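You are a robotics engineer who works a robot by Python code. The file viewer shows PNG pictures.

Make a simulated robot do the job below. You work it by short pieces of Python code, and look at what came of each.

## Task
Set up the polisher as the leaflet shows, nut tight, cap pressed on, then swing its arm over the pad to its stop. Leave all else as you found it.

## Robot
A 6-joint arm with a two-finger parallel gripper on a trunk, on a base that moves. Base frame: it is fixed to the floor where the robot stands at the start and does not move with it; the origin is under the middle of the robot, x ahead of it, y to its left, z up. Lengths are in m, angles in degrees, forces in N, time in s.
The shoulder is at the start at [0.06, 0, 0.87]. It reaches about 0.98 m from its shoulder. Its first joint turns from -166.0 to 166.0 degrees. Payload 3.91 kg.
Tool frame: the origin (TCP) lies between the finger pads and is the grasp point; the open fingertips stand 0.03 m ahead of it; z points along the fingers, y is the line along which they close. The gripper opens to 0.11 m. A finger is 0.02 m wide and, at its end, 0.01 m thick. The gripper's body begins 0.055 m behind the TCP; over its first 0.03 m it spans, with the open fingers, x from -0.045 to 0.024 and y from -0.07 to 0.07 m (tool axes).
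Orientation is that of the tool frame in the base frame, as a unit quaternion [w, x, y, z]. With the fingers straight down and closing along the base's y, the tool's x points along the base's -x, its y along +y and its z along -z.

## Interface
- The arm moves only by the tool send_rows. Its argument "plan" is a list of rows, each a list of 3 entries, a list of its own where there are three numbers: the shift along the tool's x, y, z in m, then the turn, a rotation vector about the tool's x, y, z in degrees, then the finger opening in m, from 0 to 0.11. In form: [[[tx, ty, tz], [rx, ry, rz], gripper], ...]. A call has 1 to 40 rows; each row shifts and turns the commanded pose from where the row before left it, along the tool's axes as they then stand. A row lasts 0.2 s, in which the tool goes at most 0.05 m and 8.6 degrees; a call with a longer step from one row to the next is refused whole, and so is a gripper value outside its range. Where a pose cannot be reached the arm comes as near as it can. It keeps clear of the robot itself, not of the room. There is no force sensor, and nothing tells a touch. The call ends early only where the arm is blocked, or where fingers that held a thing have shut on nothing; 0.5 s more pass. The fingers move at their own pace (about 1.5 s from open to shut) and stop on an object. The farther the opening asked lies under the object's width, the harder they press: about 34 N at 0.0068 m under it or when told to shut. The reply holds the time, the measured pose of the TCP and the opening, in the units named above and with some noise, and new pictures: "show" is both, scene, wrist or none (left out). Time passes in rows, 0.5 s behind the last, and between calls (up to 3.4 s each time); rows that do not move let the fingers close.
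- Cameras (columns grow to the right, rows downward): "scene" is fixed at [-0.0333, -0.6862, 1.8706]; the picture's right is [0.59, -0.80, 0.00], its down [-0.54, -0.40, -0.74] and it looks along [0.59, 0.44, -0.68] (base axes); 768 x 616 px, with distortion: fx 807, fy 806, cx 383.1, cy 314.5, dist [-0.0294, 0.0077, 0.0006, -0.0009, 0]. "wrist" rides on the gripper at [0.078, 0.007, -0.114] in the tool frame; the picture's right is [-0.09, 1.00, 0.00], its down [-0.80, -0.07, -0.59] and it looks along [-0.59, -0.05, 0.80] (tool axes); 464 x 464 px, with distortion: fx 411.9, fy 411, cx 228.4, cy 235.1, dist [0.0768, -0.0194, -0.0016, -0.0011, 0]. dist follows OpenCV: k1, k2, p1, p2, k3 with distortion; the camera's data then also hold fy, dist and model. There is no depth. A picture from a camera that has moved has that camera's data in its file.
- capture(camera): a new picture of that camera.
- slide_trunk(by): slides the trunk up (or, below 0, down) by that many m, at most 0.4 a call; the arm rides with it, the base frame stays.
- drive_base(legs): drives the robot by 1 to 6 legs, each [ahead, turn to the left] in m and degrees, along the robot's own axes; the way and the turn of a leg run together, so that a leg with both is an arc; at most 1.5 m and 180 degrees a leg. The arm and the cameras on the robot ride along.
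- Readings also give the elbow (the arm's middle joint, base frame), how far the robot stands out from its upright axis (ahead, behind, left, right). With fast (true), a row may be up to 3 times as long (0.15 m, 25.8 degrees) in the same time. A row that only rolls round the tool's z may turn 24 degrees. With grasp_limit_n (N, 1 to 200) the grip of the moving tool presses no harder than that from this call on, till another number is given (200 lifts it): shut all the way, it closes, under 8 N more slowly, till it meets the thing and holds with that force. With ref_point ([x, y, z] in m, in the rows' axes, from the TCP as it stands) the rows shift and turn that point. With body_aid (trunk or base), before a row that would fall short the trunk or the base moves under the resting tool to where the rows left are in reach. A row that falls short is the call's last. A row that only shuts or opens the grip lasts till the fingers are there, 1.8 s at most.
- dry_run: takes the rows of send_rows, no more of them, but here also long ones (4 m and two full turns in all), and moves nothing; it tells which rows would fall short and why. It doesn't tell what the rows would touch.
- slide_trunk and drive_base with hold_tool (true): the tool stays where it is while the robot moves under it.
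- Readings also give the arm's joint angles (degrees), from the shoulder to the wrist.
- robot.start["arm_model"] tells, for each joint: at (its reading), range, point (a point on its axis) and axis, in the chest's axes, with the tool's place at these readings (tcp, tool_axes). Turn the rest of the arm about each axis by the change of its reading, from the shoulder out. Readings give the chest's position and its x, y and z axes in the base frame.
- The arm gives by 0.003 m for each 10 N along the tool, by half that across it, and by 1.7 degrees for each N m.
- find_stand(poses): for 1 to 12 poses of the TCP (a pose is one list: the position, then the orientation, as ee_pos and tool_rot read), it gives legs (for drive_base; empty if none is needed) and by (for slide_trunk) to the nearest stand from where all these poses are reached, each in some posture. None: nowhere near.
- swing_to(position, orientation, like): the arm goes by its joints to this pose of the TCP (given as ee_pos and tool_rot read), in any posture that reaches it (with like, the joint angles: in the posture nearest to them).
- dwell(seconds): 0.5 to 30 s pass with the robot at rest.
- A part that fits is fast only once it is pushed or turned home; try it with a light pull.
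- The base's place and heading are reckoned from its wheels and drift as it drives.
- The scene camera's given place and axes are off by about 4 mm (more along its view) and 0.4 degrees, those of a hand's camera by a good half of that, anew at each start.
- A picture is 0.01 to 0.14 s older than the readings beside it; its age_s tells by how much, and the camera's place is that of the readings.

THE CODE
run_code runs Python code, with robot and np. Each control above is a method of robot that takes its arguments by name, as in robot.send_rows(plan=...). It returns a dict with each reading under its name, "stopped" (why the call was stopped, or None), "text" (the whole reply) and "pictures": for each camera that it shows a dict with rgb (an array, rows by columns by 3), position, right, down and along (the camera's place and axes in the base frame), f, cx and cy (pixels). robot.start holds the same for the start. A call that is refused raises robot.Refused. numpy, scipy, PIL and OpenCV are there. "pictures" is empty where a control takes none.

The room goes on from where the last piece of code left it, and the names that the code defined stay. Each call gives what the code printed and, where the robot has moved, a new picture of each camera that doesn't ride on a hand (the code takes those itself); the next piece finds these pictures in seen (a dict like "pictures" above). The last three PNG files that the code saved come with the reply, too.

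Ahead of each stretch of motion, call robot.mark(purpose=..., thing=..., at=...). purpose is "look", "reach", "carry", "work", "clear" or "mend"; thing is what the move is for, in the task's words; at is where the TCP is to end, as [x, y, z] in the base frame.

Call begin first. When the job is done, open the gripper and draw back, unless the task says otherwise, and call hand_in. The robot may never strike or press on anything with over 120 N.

Request:
begin()

```text
The code runs in /workdir/runs/start0.
time_s: 0.0
ee_pos: [0.4294, -0.0098, 1.1644]
tool_rot: [0.0, 0.0, 1.0, 0.0]
finger_gap: 0.1097
joint angles: [1.6, -3.9, 0.0, 84.4, 0.0, 99.5, -1.6]
elbow: [0.071, -0.001, 1.2725]
trunk travel left (down, up): [-0.295, 0.315]
robot x, y, heading: [0.0025, -0.0015, 0.0]
stands out: [0.474, 0.26, 0.263, 0.263]
chest position: [0.0005, -0.0001, 0.8692]
chest axes: [[1.0, 0.0, 0.0], [0.0, 1.0, 0.0], [0.0, 0.0, 1.0]]
at 0 s; pictures: scene
```

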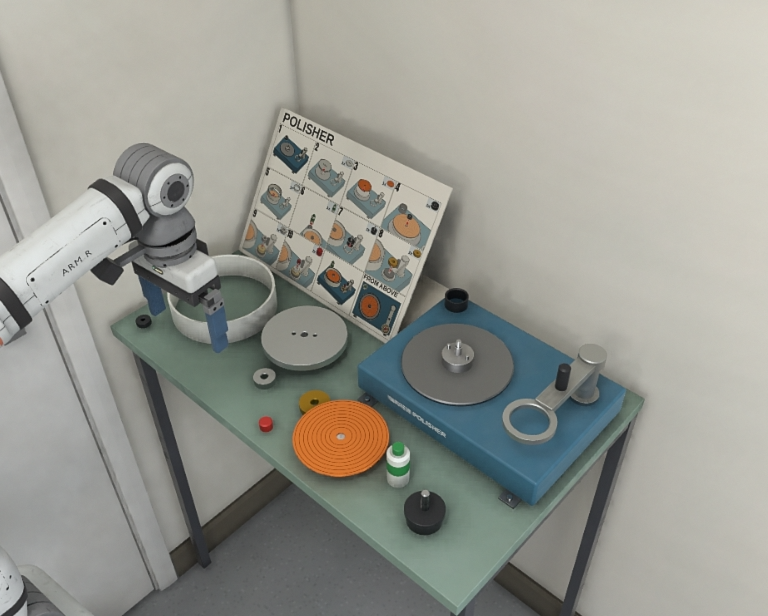

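```python
from PIL import Image
import cv2
print(robot.start.keys())
print(robot.start['arm_model'])
s=robot.capture(camera='scene'); w=robot.capture(camera='wrist')
print(s['text']); print(w['text'])
S=s['pictures']['scene']; W=w['pictures']['wrist']
print({k:v for k,v in S.items() if k!='rgb'}); print({k:v for k,v in W.items() if k!='rgb'})
im=Image.fromarray(S['rgb'])
im.crop((225,95,465,350)).resize((1200,1275),Image.LANCZOS).save('leaf.png')
im.crop((100,230,660,616)).resize((1680,1158),Image.LANCZOS).save('tab.png')
Image.fromarray(W['rgb']).resize((928,928),Image.LANCZOS).save('w.png')
```

```text
dict_keys(['stopped', 'text', 'time_s', 'ee_pos', 'tool_rot', 'finger_gap', 'joint angles', 'elbow', 'trunk travel left (down, up)', 'robot x, y, heading', 'stands out', 'chest position', 'chest axes', 'pictures', 'arm_model'])
{'at': [1.58, -3.87, 0.0, 84.41, -0.01, 99.47, -1.57], 'range': [[-164.0, 164.0], [-84.0, 118.0], [0.0, 0.0], [2.0, 147.0], [-164.0, 164.0], [-115.0, 115.0], [-172.0, 172.0]], 'point': [[0.06, 0.0, -0.1598], [0.06, 0.0, 0.0002], [0.0518, 0.0002, 0.1199], [0.0706, -0.0003, 0.4018], [0.1812, -0.0034, 0.4586], [0.4292, -0.0102, 0.4999], [0.4292, -0.0102, 0.4299]], 'axis': [[0.0, 0.0, -1.0], [0.0275, 0.9996, 0.0], [0.0, 0.0, 0.0], [0.0275, 0.9996, 0.0], [0.986, -0.0271, 0.1645], [0.0275, 0.9996, -0.0001], [0.0, -0.0001, -1.0]], 'slides': [False, False, False, False, False, False, False], 'tcp': [0.4292, -0.0102, 0.2949], 'tool_axes': [[-1.0, 0.0001, 0.0], [0.0001, 1.0, -0.0001], [0.0, -0.0001, -1.0]]}
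taken
taken
{'position': array([-0.0333, -0.6862,  1.8706]), 'right': array([ 0.5949, -0.8038,  0.    ]), 'down': array([-0.5439, -0.4026, -0.7363]), 'along': array([ 0.5918,  0.4381, -0.6766]), 'f': 807.0, 'cx': 383.1, 'cy': 314.5, 'fy': 806.0, 'dist': array([-0.0294,  0.0077,  0.0006, -0.0009,  0.    ]), 'model': 'radial', 'age_s': 0.065}
{'position': array([ 3.5350e-01, -1.2000e-03,  1.2783e+00]), 'right': array([ 0.0884,  0.9961, -0.0012]), 'down': array([ 0.8016, -0.0704,  0.5938]), 'along': array([ 0.5914, -0.0535, -0.8046]), 'f': 411.9, 'cx': 228.4, 'cy': 235.1, 'fy': 411.0, 'dist': array([ 0.0768, -0.0194, -0.0016, -0.0011,  0.    ]), 'model': 'radial', 'age_s': 0.045}
at 0 s; pictures: leaf.png, tab.png, w.png
```

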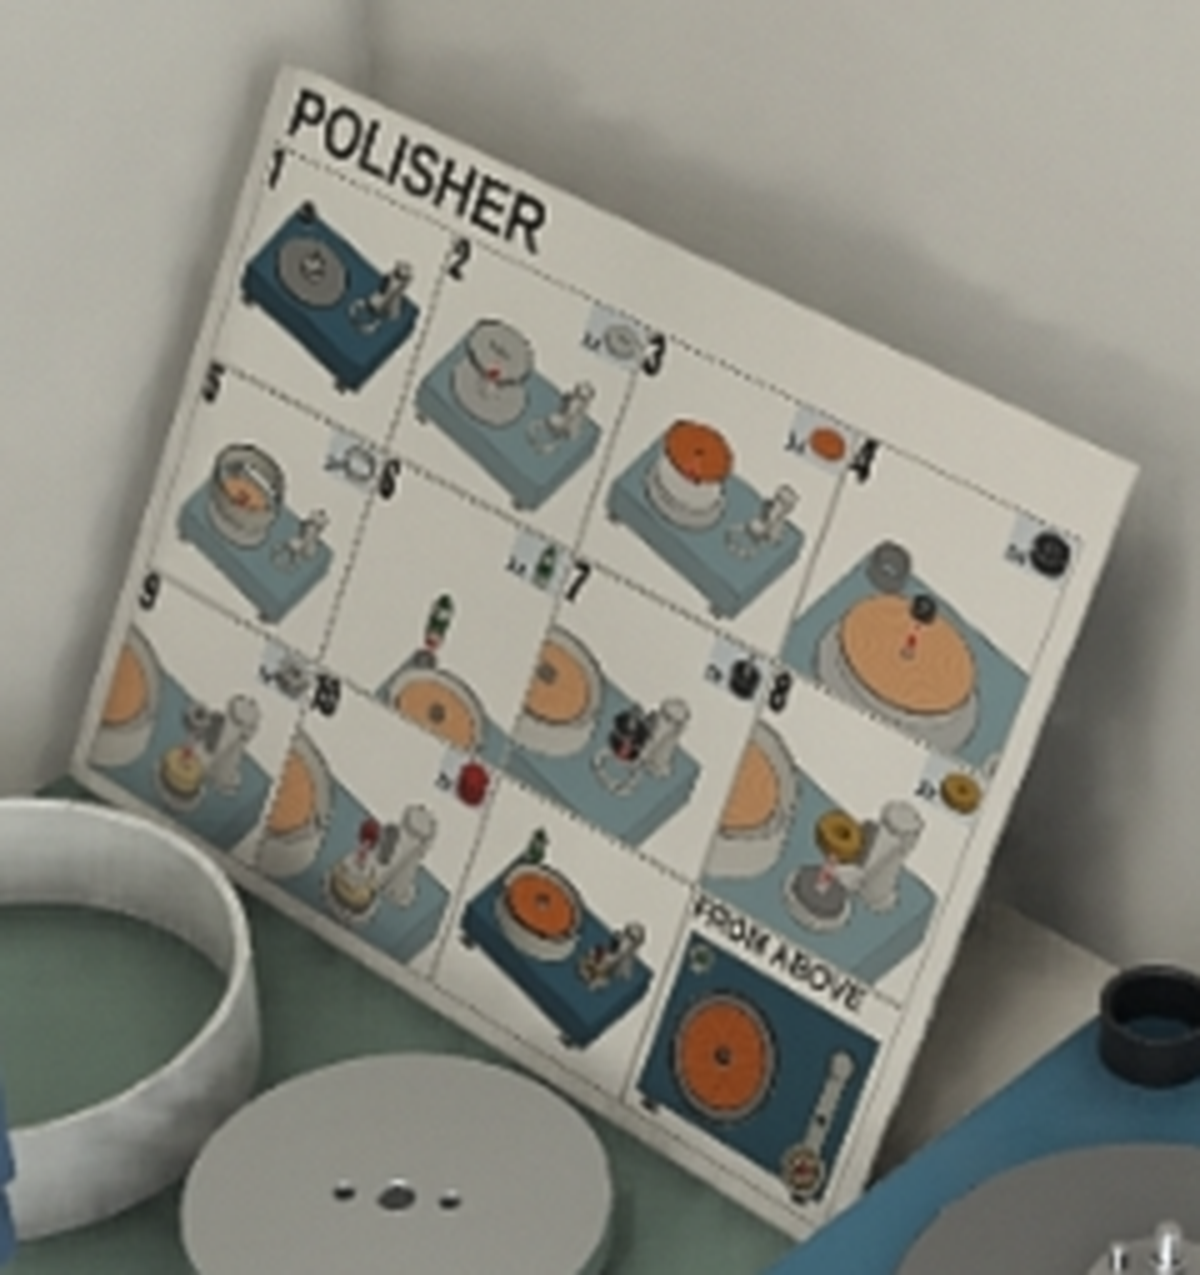

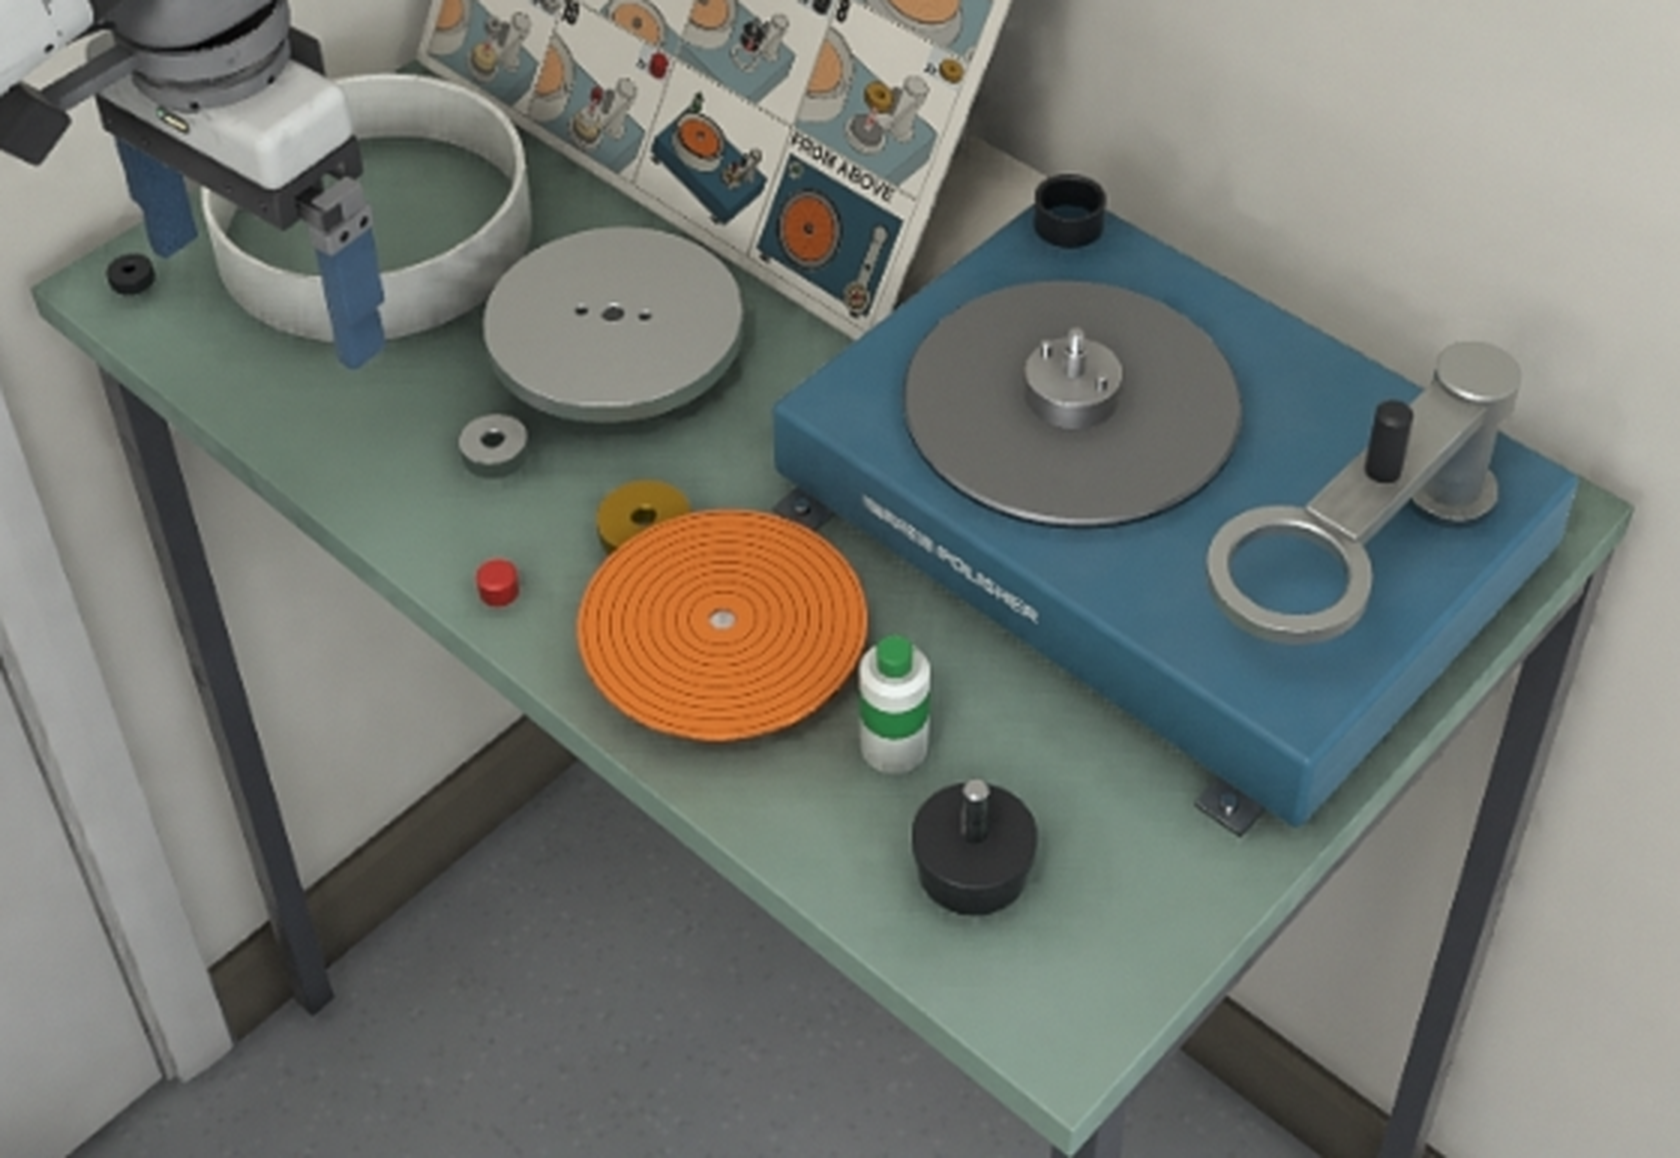

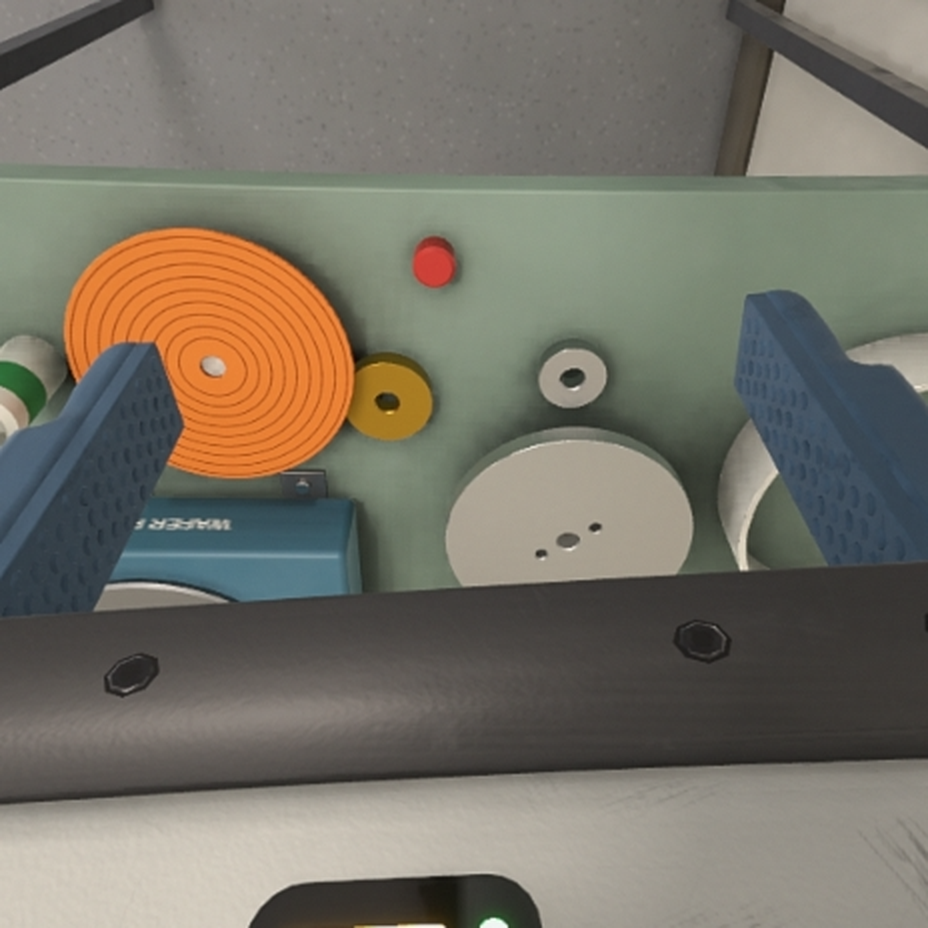

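```python
from scipy.spatial.transform import Rotation as Rot
from scipy.optimize import least_squares
np.set_printoptions(precision=4,suppress=True,linewidth=160)
def cap(cam,n=6):
    ps=[robot.capture(camera=cam) for _ in range(n)]
    P=dict(ps[-1]['pictures'][cam])
    P['rgb']=np.mean([p['pictures'][cam]['rgb'].astype(float) for p in ps],0).round().astype(np.uint8)
    for k in ['position','right','down','along']:
        P[k]=np.mean([p['pictures'][cam][k] for p in ps],0)
    return P
def KK(P): return np.array([[P['f'],0,P['cx']],[0,P['fy'],P['cy']],[0,0,1.]])
def RR(P):
    M=np.array([P['right'],P['down'],P['along']]); u,s,vt=np.linalg.svd(M); return u@vt
def proj(P,X):
    X=np.atleast_2d(np.array(X,float)); Xc=(X-P['position'])@RR(P).T
    uv,_=cv2.projectPoints(Xc,np.zeros(3),np.zeros(3),KK(P),np.array(P['dist'],float)); return uv.reshape(-1,2)
def ray(P,uv):
    uv=np.atleast_2d(np.array(uv,float))
    n=cv2.undistortPoints(uv.reshape(-1,1,2),KK(P),np.array(P['dist'],float)).reshape(-1,2)
    d=np.c_[n,np.ones(len(n))]@RR(P); return d/np.linalg.norm(d,axis=1)[:,None]
def onz(P,uv,z):
    d=ray(P,uv); t=(z-P['position'][2])/d[:,2]; return np.squeeze(P['position']+d*t[:,None])
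def tri(*obs):
    A=np.zeros((3,3));b=np.zeros(3);L=[]
    for P,uv in obs:
        d=ray(P,uv)[0];M=np.eye(3)-np.outer(d,d);A+=M;b+=M@P['position'];L.append((M,P['position']))
    X=np.linalg.solve(A,b); return X,[round(float(np.linalg.norm(M@(X-p))),4) for M,p in L]
from PIL import ImageDraw
def zoom(P,box,k,name,pts=None,grid=10,gain=1,gamma=1):
    a=P['rgb'].astype(float)/255
    a=(np.clip(a*gain,0,1)**gamma*255).astype(np.uint8)
    im=Image.fromarray(a).crop(box).resize(((box[2]-box[0])*k,(box[3]-box[1])*k),Image.BICUBIC)
    d=ImageDraw.Draw(im)
    if grid:
        for x in range((box[0]//grid+1)*grid,box[2],grid):
            X=(x-box[0]+.5)*k; d.line([(X,0),(X,8)],fill=(255,255,0)); d.text((X+2,8),str(x),fill=(255,255,0))
        for y in range((box[1]//grid+1)*grid,box[3],grid):
            Y=(y-box[1]+.5)*k; d.line([(0,Y),(8,Y)],fill=(255,255,0)); d.text((10,Y-4),str(y),fill=(255,255,0))
    if pts is not None:
        for p in pts:
            X=(p[0]-box[0]+.5)*k;Y=(p[1]-box[1]+.5)*k; d.ellipse([X-1.2,Y-1.2,X+1.2,Y+1.2],fill=(255,0,255))
    if name: im.save(name)
    return im
S0=cap('scene',16); W0=cap('wrist',16)
print(robot.capture(camera='wrist').keys())
src=np.float32([[282,108],[452.5,188],[391,343.5],[239,251]])
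dst=np.float32([[0,0],[1500,0],[1500,1250],[0,1250]])
H=cv2.getPerspectiveTransform(src,dst)
Image.fromarray(cv2.warpPerspective(S0['rgb'],H,(1500,1250),flags=cv2.INTER_LANCZOS4)).save('leaf.png')
zoom(S0,(240,295,400,485),7,'a.png'); zoom(S0,(390,275,630,465),6,'b.png')
for n,a,b in [('cap',(266,421.5),(217,133)),('gw',(264,376),(286,188.5)),('yw',(314.3,401.5),(193.5,200.5)),('pad',(340.5,436.5),(106,183)),('platen',(304.3,334),(283.7,270)),('h1',(293.5,333),(297.5,263.3)),('h2',(315,335),(270.5,276.7)),('screw',(367,399),(151.5,243))]:
    print(n,tri((S0,a),(W0,b)))
```

```text
dict_keys(['stopped', 'text', 'taken', 'pictures'])
cap (array([ 0.5303, -0.03  ,  0.8565]), [0.0032, 0.0032])
gw (array([0.6072, 0.0445, 0.8516]), [0.0022, 0.0022])
yw (array([ 0.6104, -0.0664,  0.8576]), [0.0022, 0.0022])
pad (array([ 0.5685, -0.1567,  0.8752]), [0.0017, 0.0017])
platen (array([0.7106, 0.0383, 0.8775]), [0.0004, 0.0004])
h1 (array([0.7017, 0.056 , 0.8766]), [0.0005, 0.0005])
h2 (array([0.7196, 0.0209, 0.8784]), [0.0001, 0.0001])
screw (array([ 0.6717, -0.1303,  0.8525]), [0.001, 0.001])
at 0 s; pictures: leaf.png, a.png, b.png
```

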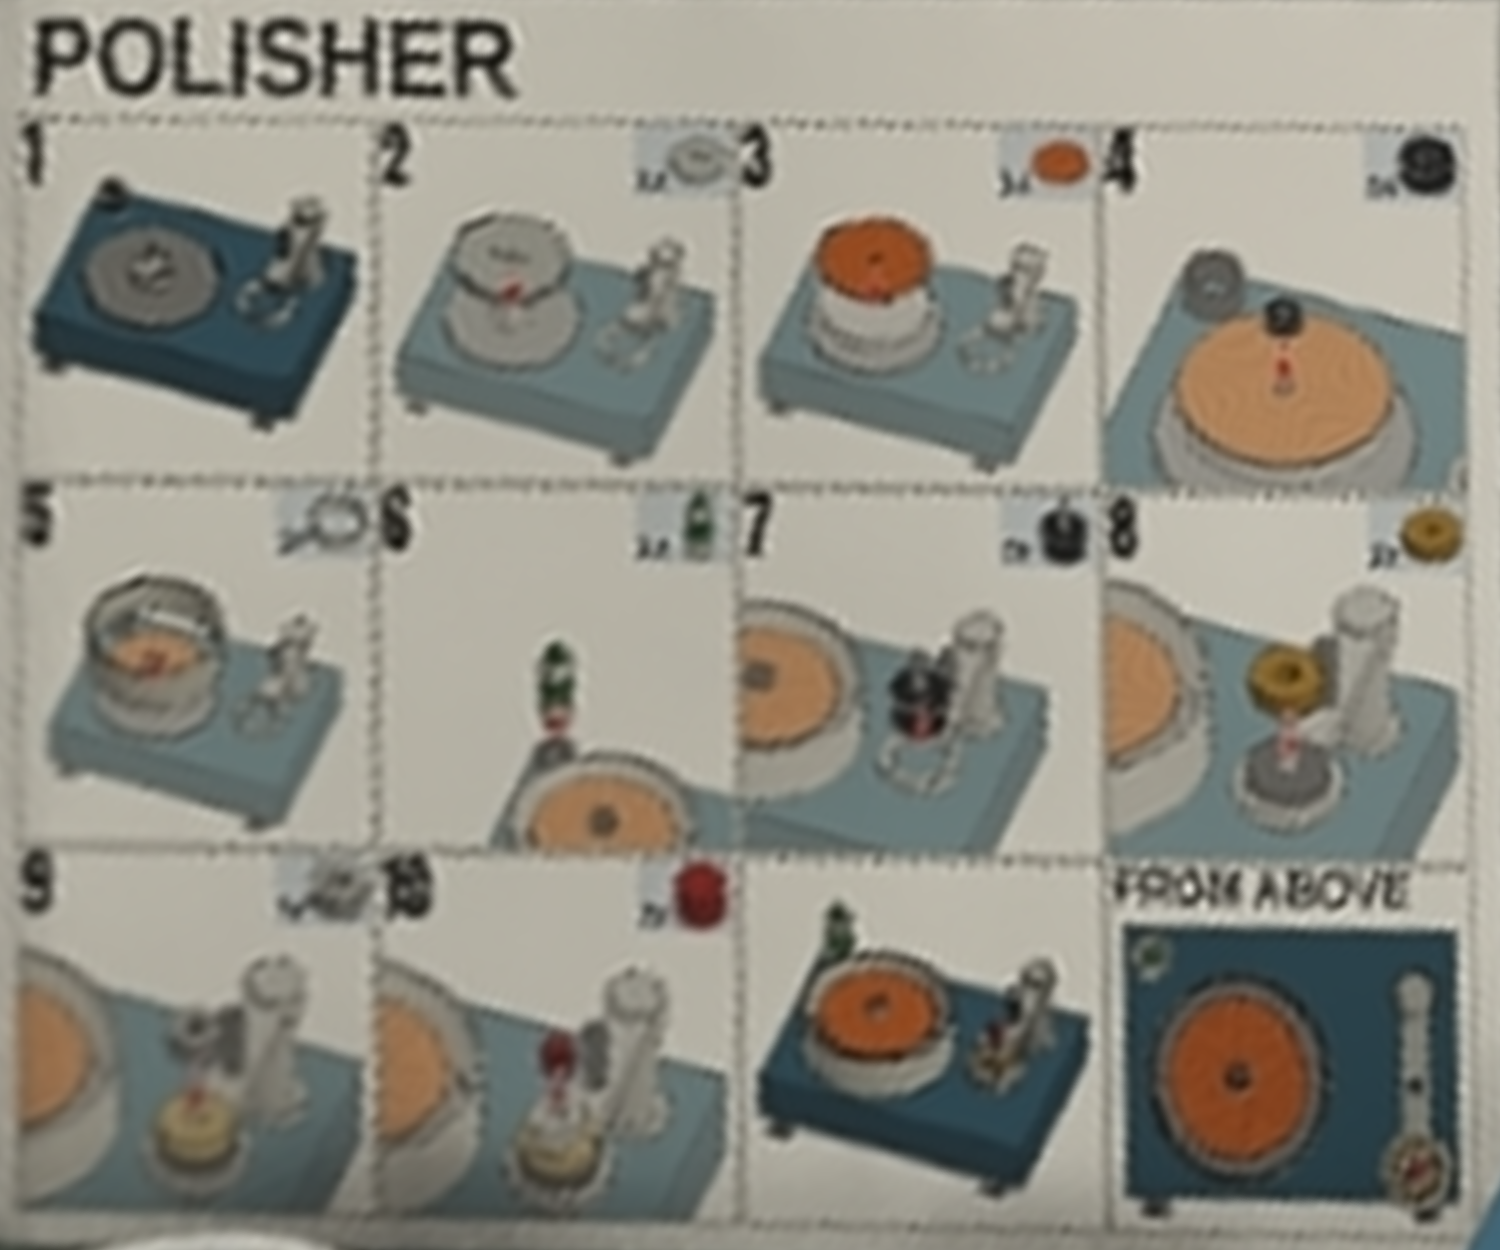

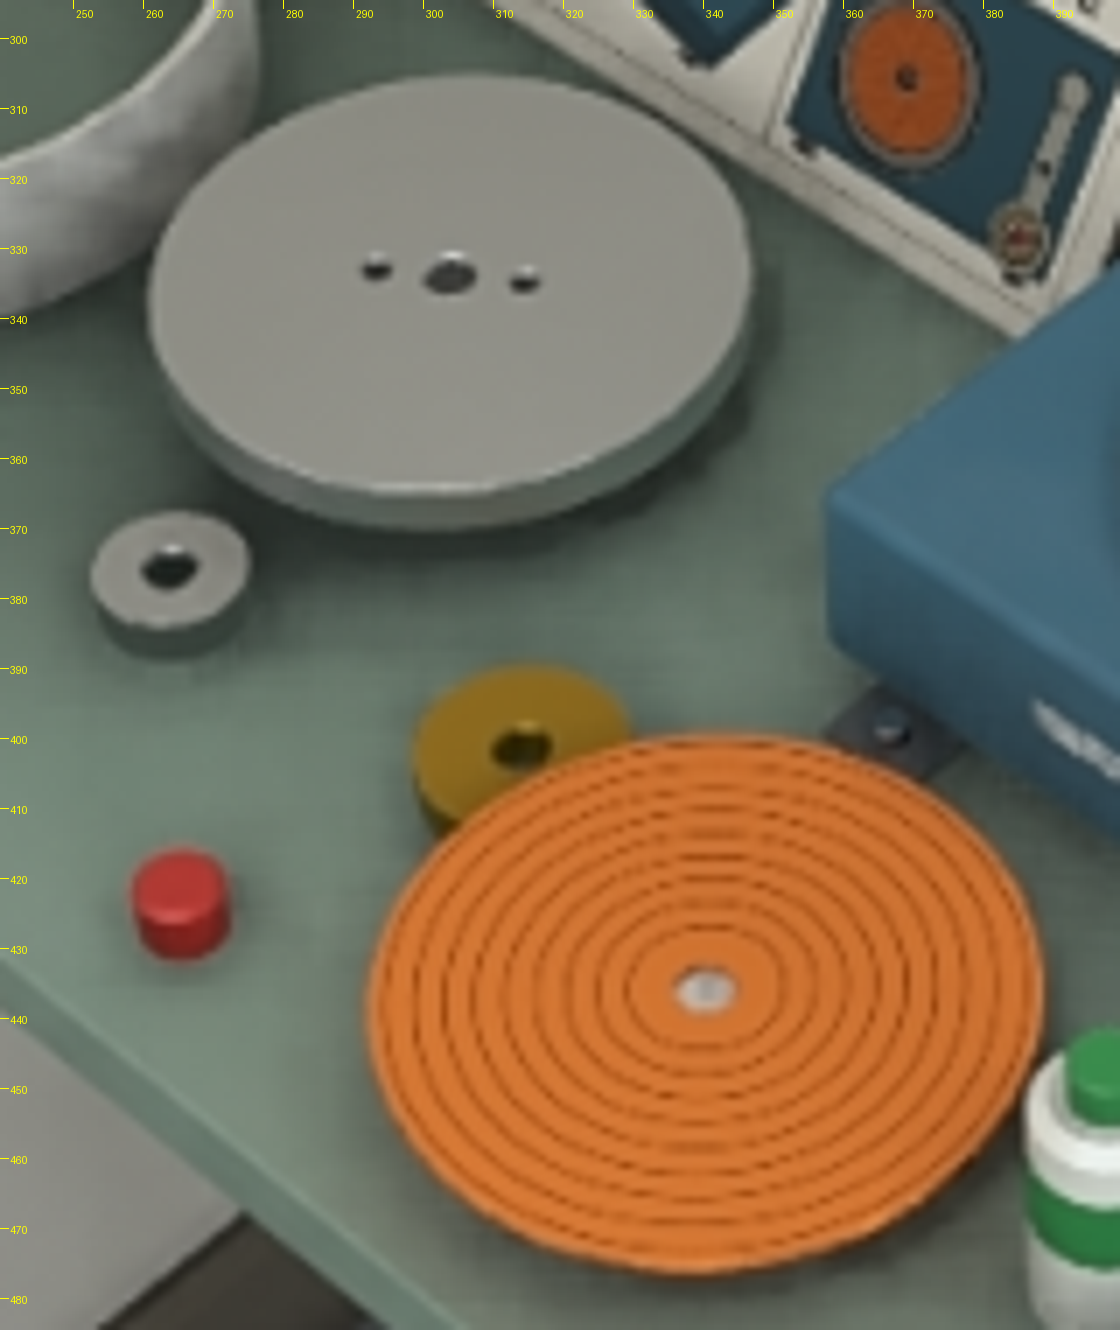

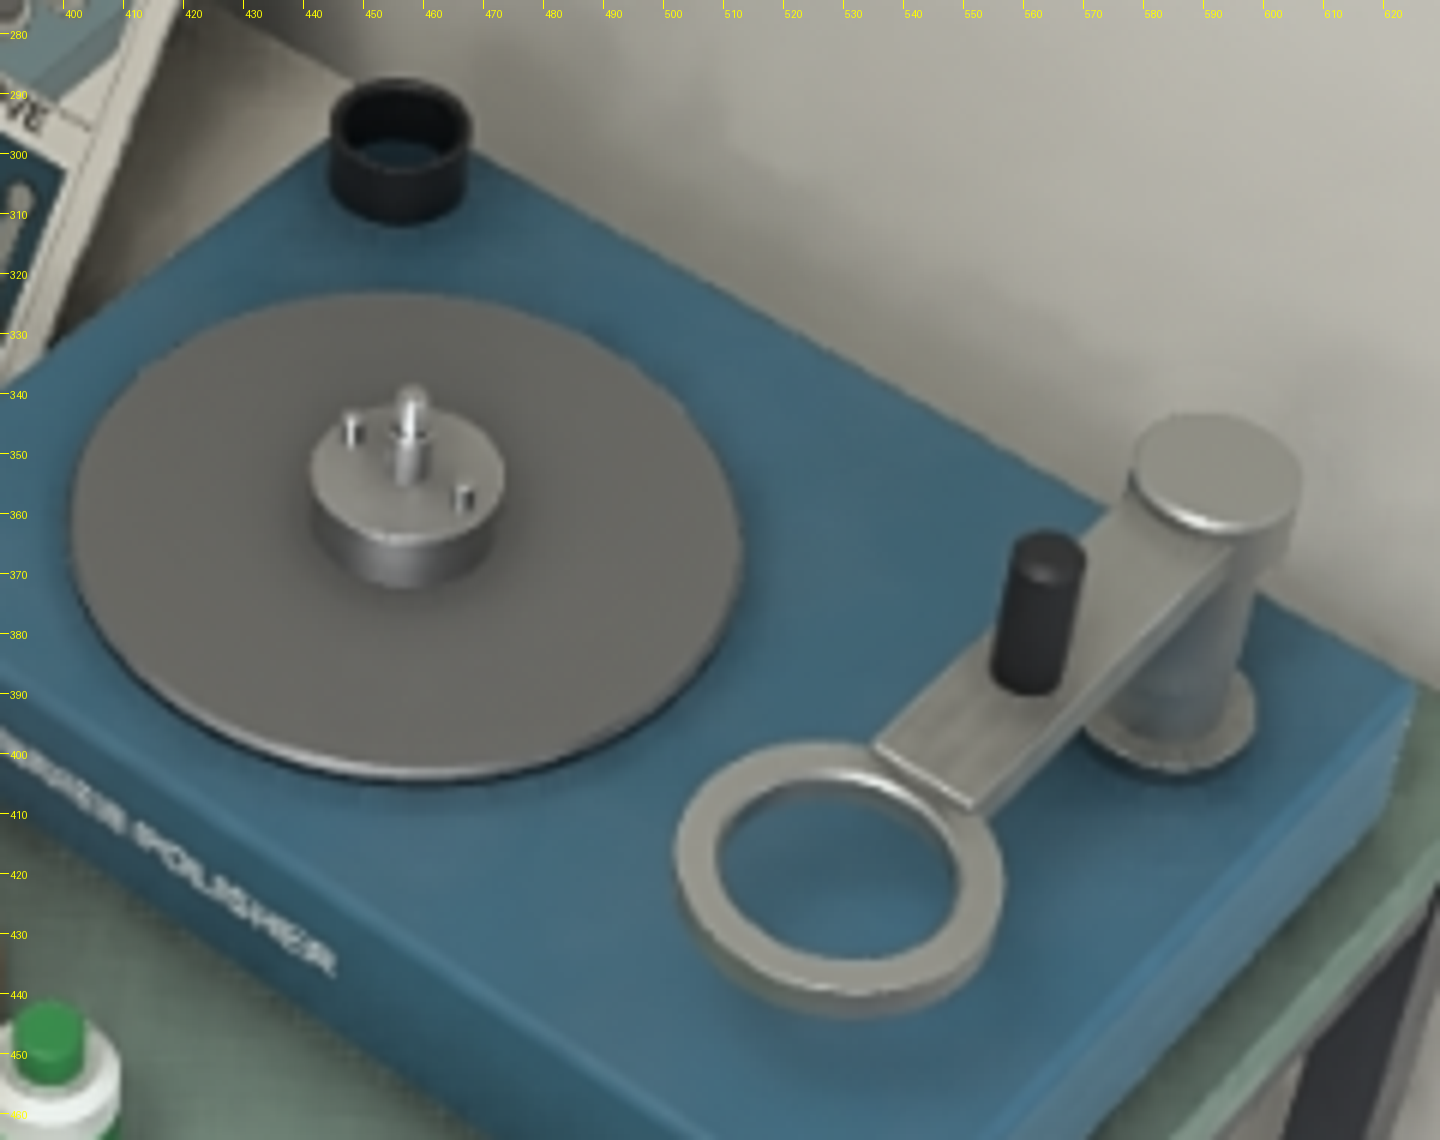

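```python
def T_of(r):
    q=r['tool_rot']; return np.array(r['ee_pos'],float),Rot.from_quat([q[1],q[2],q[3],q[0]]).as_matrix()
p0,R0=T_of(robot.start)
pts=[]
for z in (-0.055,-0.085):
    for x in np.linspace(-0.045,0.024,15):
        for y in (-.07,.07): pts.append([x,y,z])
    for y in np.linspace(-0.07,0.07,29):
        for x in (-.045,.024): pts.append([x,y,z])
for y in (-.065,-.055,.055,.065):
    for x in (-.01,.01): pts.append([x,y,.03])
zoom(S0,(80,200,290,365),7,'a.png',pts=proj(S0,p0+np.array(pts)@R0.T),gamma=.7)
zoom(S0,(370,425,540,616),7,'b.png',gamma=.7)
zoom(W0,(0,70,464,320),4,'c.png',grid=20)
```

```text
at 0 s; pictures: a.png, b.png, c.png
```

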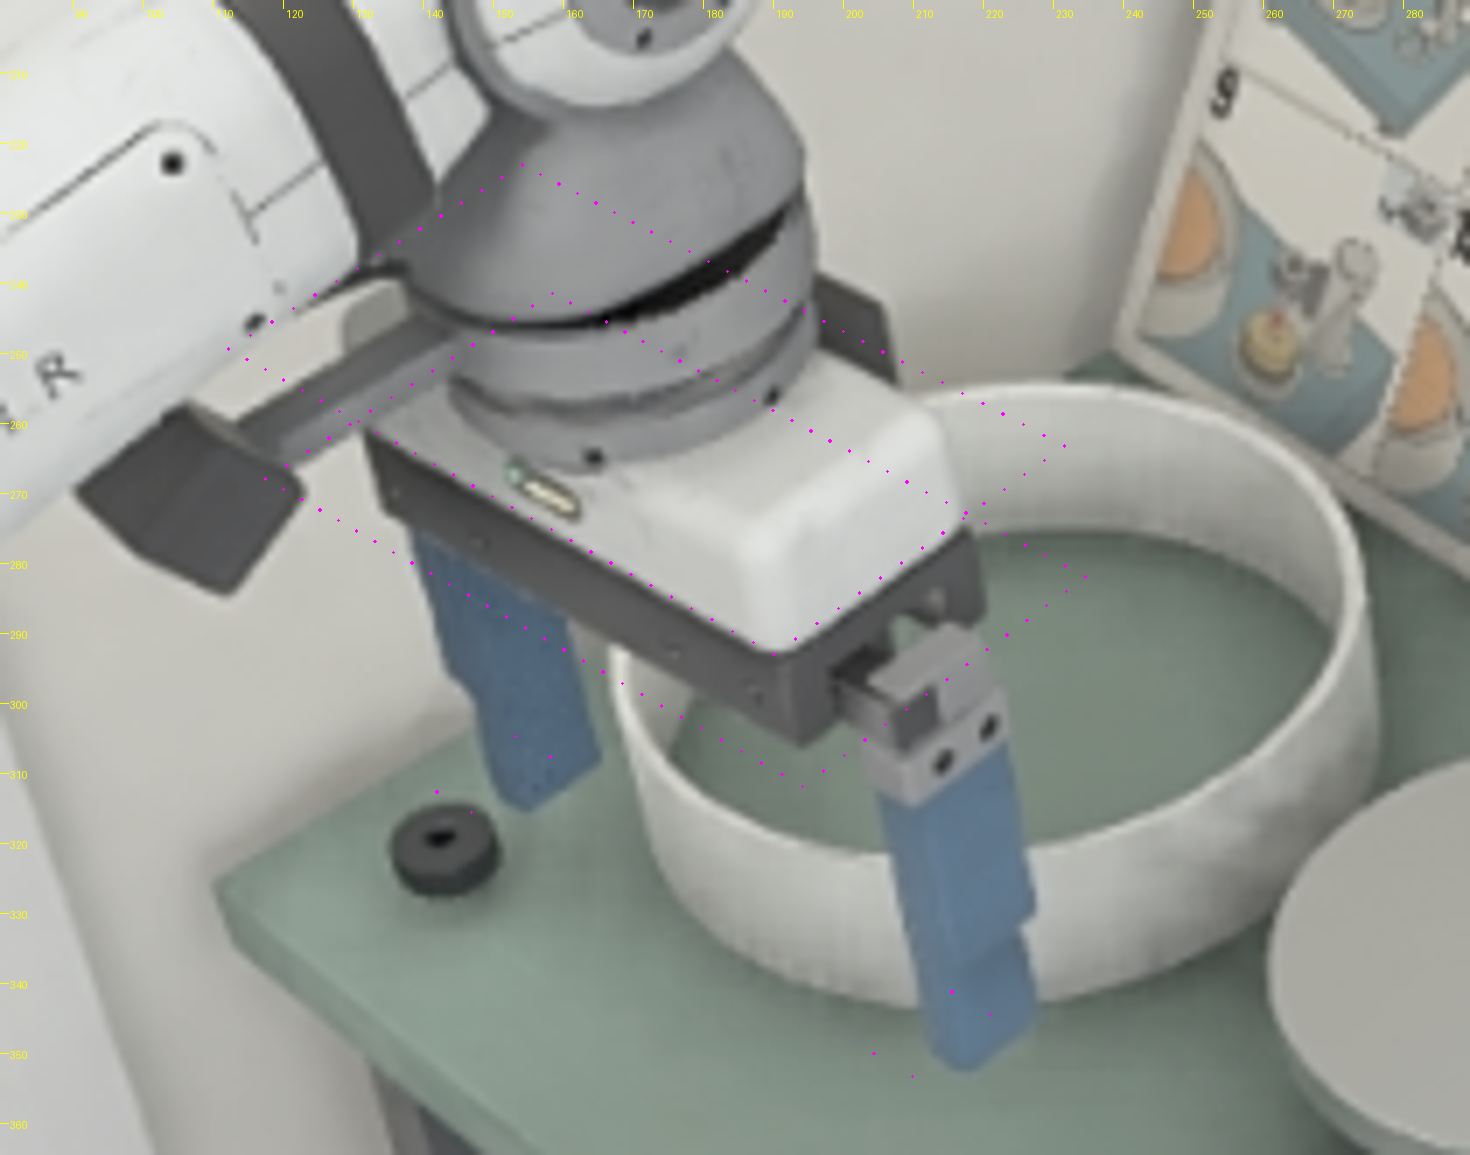

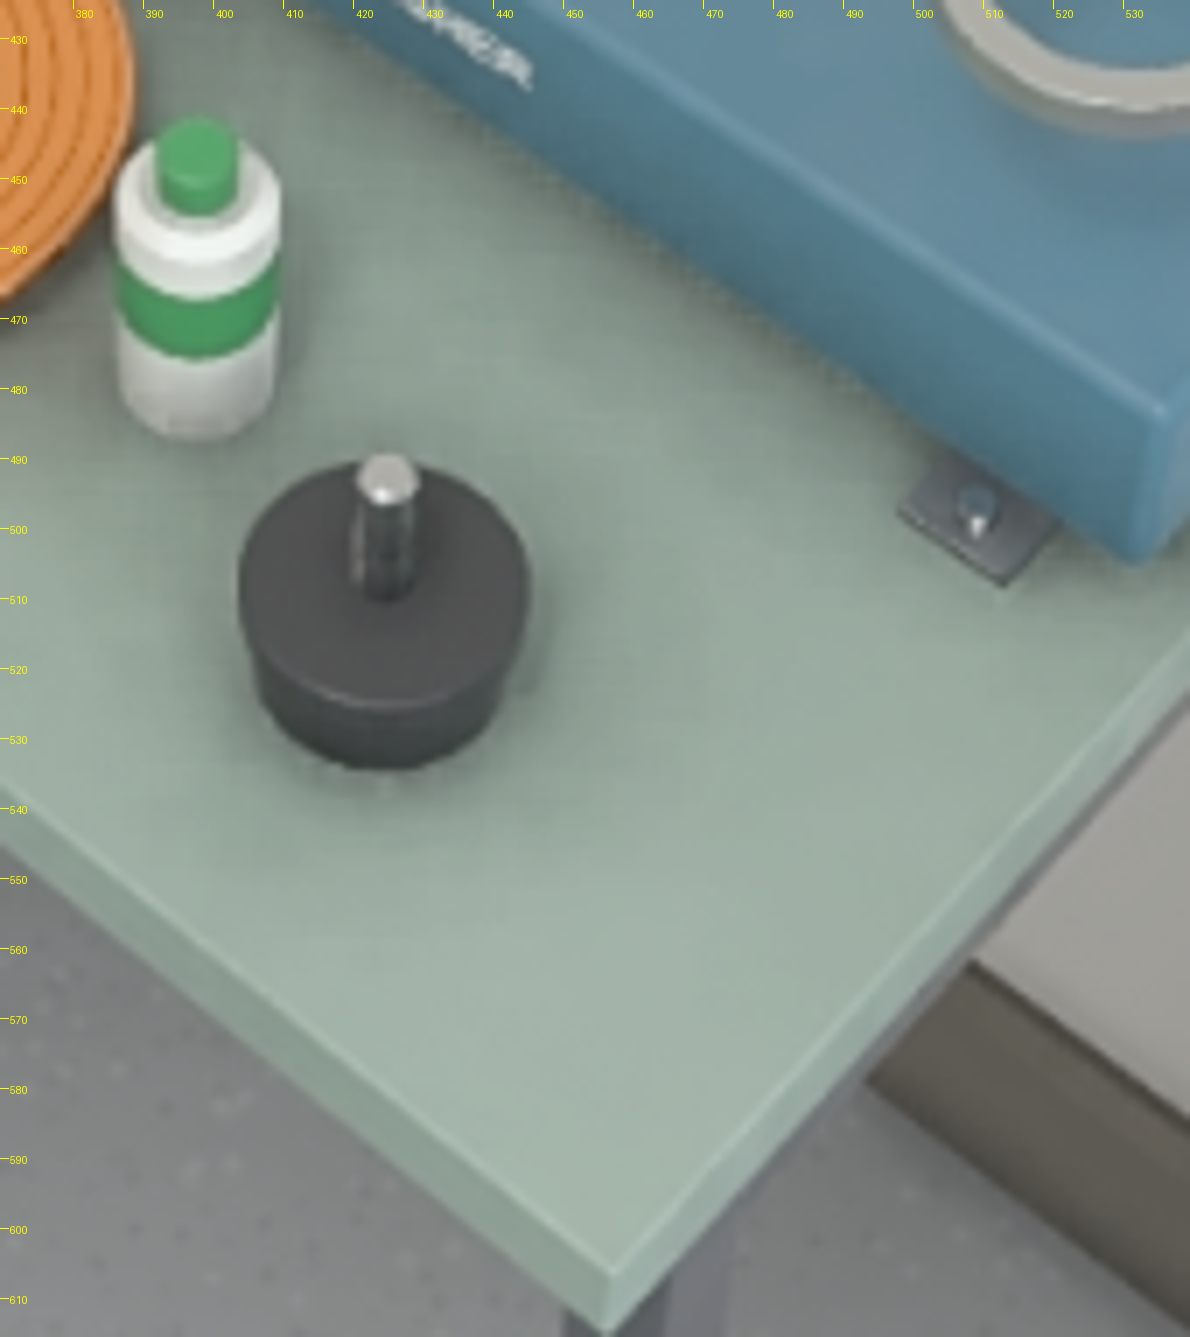

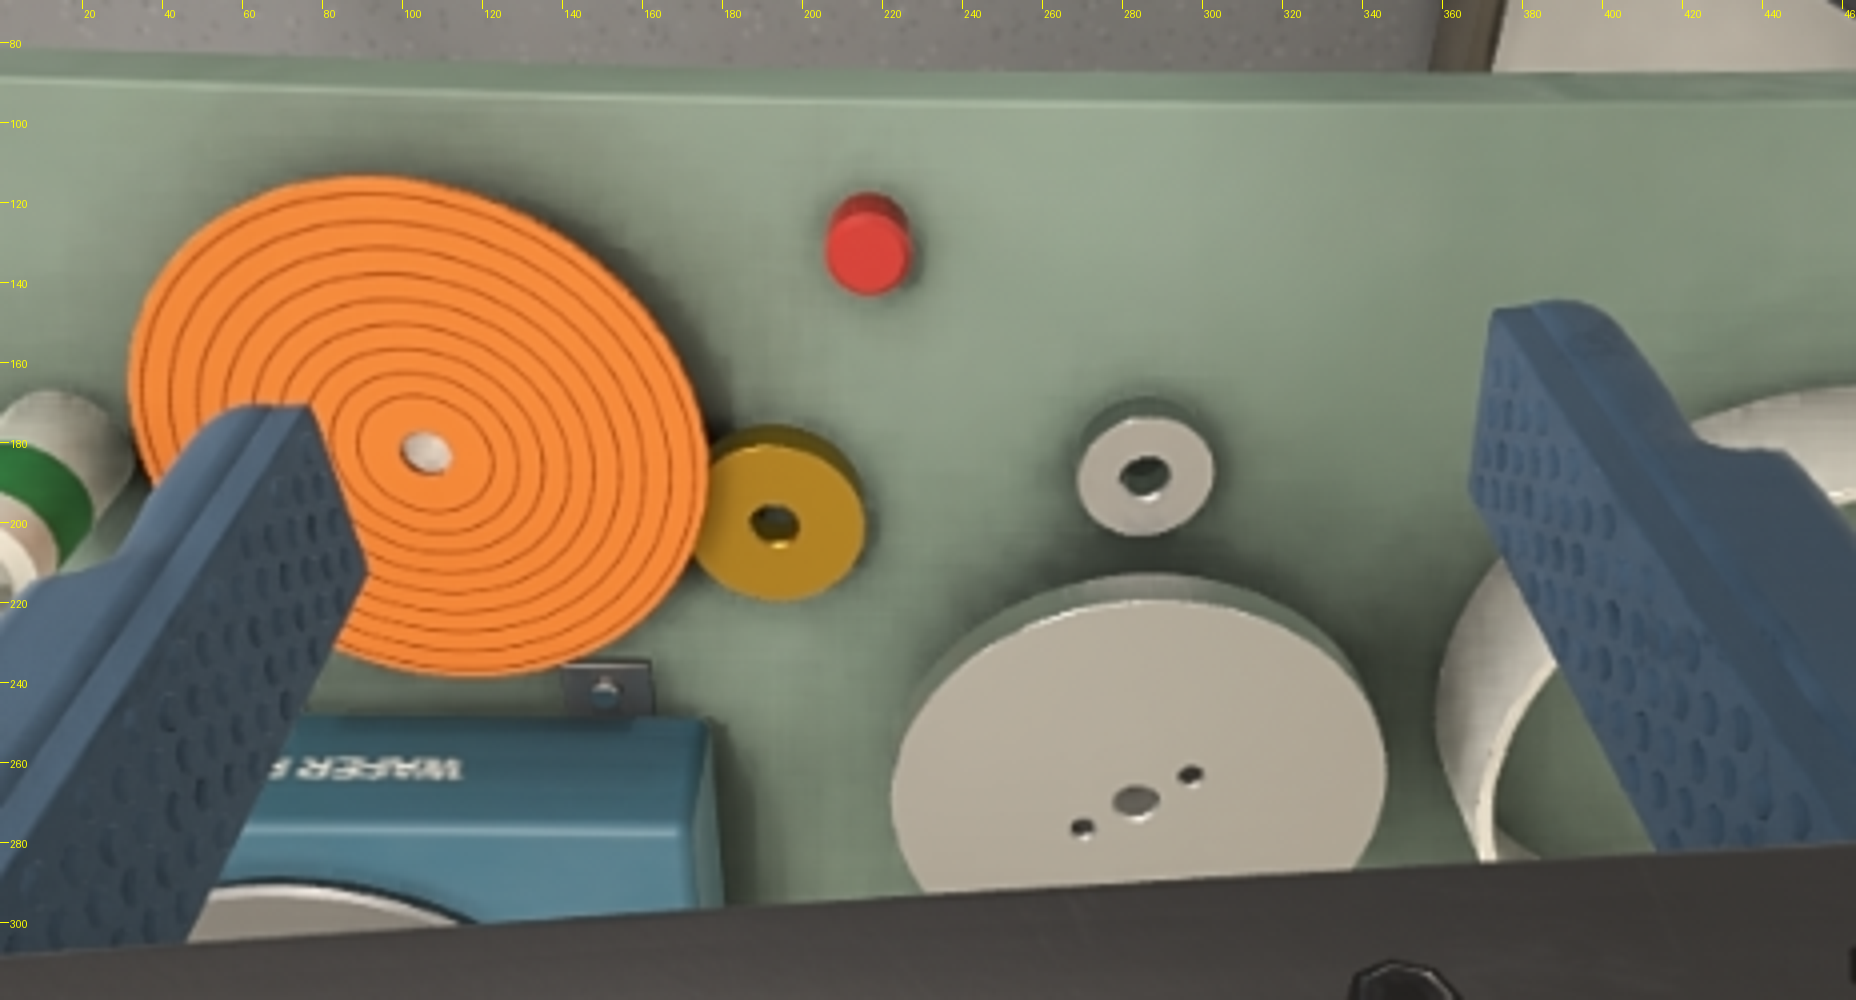

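```python
ps=[robot.capture(camera='wrist') for _ in range(10)]
print(ps[0]['taken'])
print(np.array([np.r_[p['pictures']['wrist']['position'],p['pictures']['wrist']['along'],p['pictures']['wrist']['right']] for p in ps]))
print('cam in tool',R0.T@(W0['position']-p0), RR(W0)@R0)
def ontoolplane(P,pR,uv,ax,val):
    p,R=pR; o=R.T@(P['position']-p); d=ray(P,uv)@R; t=(val-o[ax])/d[:,ax]; return o+d*t[:,None]
print('inner tips', ontoolplane(W0,(p0,R0),[(372.3,147),(366.5,192.5),(413,281)],1,.055), ontoolplane(W0,(p0,R0),[(77,170.5),(91.3,212),(46,304)],1,-.055))
print(ontoolplane(W0,(p0,R0),[(372.3,147),(382,145),(394,144.5),(402,149),(423,178),(432,181.5),(446,182),(463,204),(463,274)],0,.01))
print(ontoolplane(W0,(p0,R0),[(77,170.5),(58,170.5),(50,176),(29,208),(12,214),(0,225),(0,284)],0,.01))
zoom(W0,(344,130,464,300),8,'a.png',gamma=.7); zoom(W0,(0,150,120,320),8,'b.png',gamma=.7)
```

```text
[[ 0.3535 -0.0012  1.2783  0.5914 -0.0535 -0.8046  0.0884  0.9961 -0.0012]
 [ 0.3535 -0.0012  1.2783  0.5914 -0.0535 -0.8046  0.0884  0.9961 -0.0012]
 [ 0.3535 -0.0012  1.2783  0.5914 -0.0535 -0.8046  0.0884  0.9961 -0.0012]
 [ 0.3535 -0.0012  1.2783  0.5914 -0.0535 -0.8046  0.0884  0.9961 -0.0012]
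 [ 0.3535 -0.0012  1.2783  0.5914 -0.0535 -0.8046  0.0884  0.9961 -0.0012]
 [ 0.3535 -0.0012  1.2783  0.5914 -0.0535 -0.8046  0.0884  0.9961 -0.0012]
 [ 0.3535 -0.0012  1.2783  0.5914 -0.0535 -0.8046  0.0884  0.9961 -0.0012]
 [ 0.3535 -0.0012  1.2783  0.5914 -0.0535 -0.8046  0.0884  0.9961 -0.0012]
 [ 0.3535 -0.0012  1.2783  0.5914 -0.0535 -0.8046  0.0884  0.9961 -0.0012]
 [ 0.3535 -0.0012  1.2783  0.5914 -0.0535 -0.8046  0.0884  0.9961 -0.0012]]
cam in tool [ 0.0759  0.0086 -0.1139] [[-0.0884  0.9961  0.0012]
 [-0.8015 -0.0704 -0.5938]
 [-0.5914 -0.0535  0.8046]]
inner tips [[ 0.0072  0.055   0.0275]
 [-0.0118  0.055   0.0271]
 [-0.0121  0.055  -0.0234]] [[ 0.0074 -0.055   0.0272]
 [-0.0112 -0.055   0.027 ]
 [-0.0115 -0.055  -0.0239]]
[[ 0.01    0.0531  0.0217]
 [ 0.01    0.0566  0.0226]
 [ 0.01    0.0605  0.0221]
 [ 0.01    0.0619  0.0181]
 [ 0.01    0.0614 -0.0023]
 [ 0.01    0.0631 -0.0047]
 [ 0.01    0.0666 -0.0057]
 [ 0.01    0.0661 -0.0177]
 [ 0.01    0.0543 -0.0448]]
[[ 0.01   -0.0526  0.0218]
 [ 0.01   -0.0599  0.0229]
 [ 0.01   -0.0614  0.0189]
 [ 0.01   -0.0606 -0.0024]
 [ 0.01   -0.0647 -0.0053]
 [ 0.01   -0.0658 -0.0111]
 [ 0.01   -0.0536 -0.0379]]
at 0 s; pictures: a.png, b.png
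```

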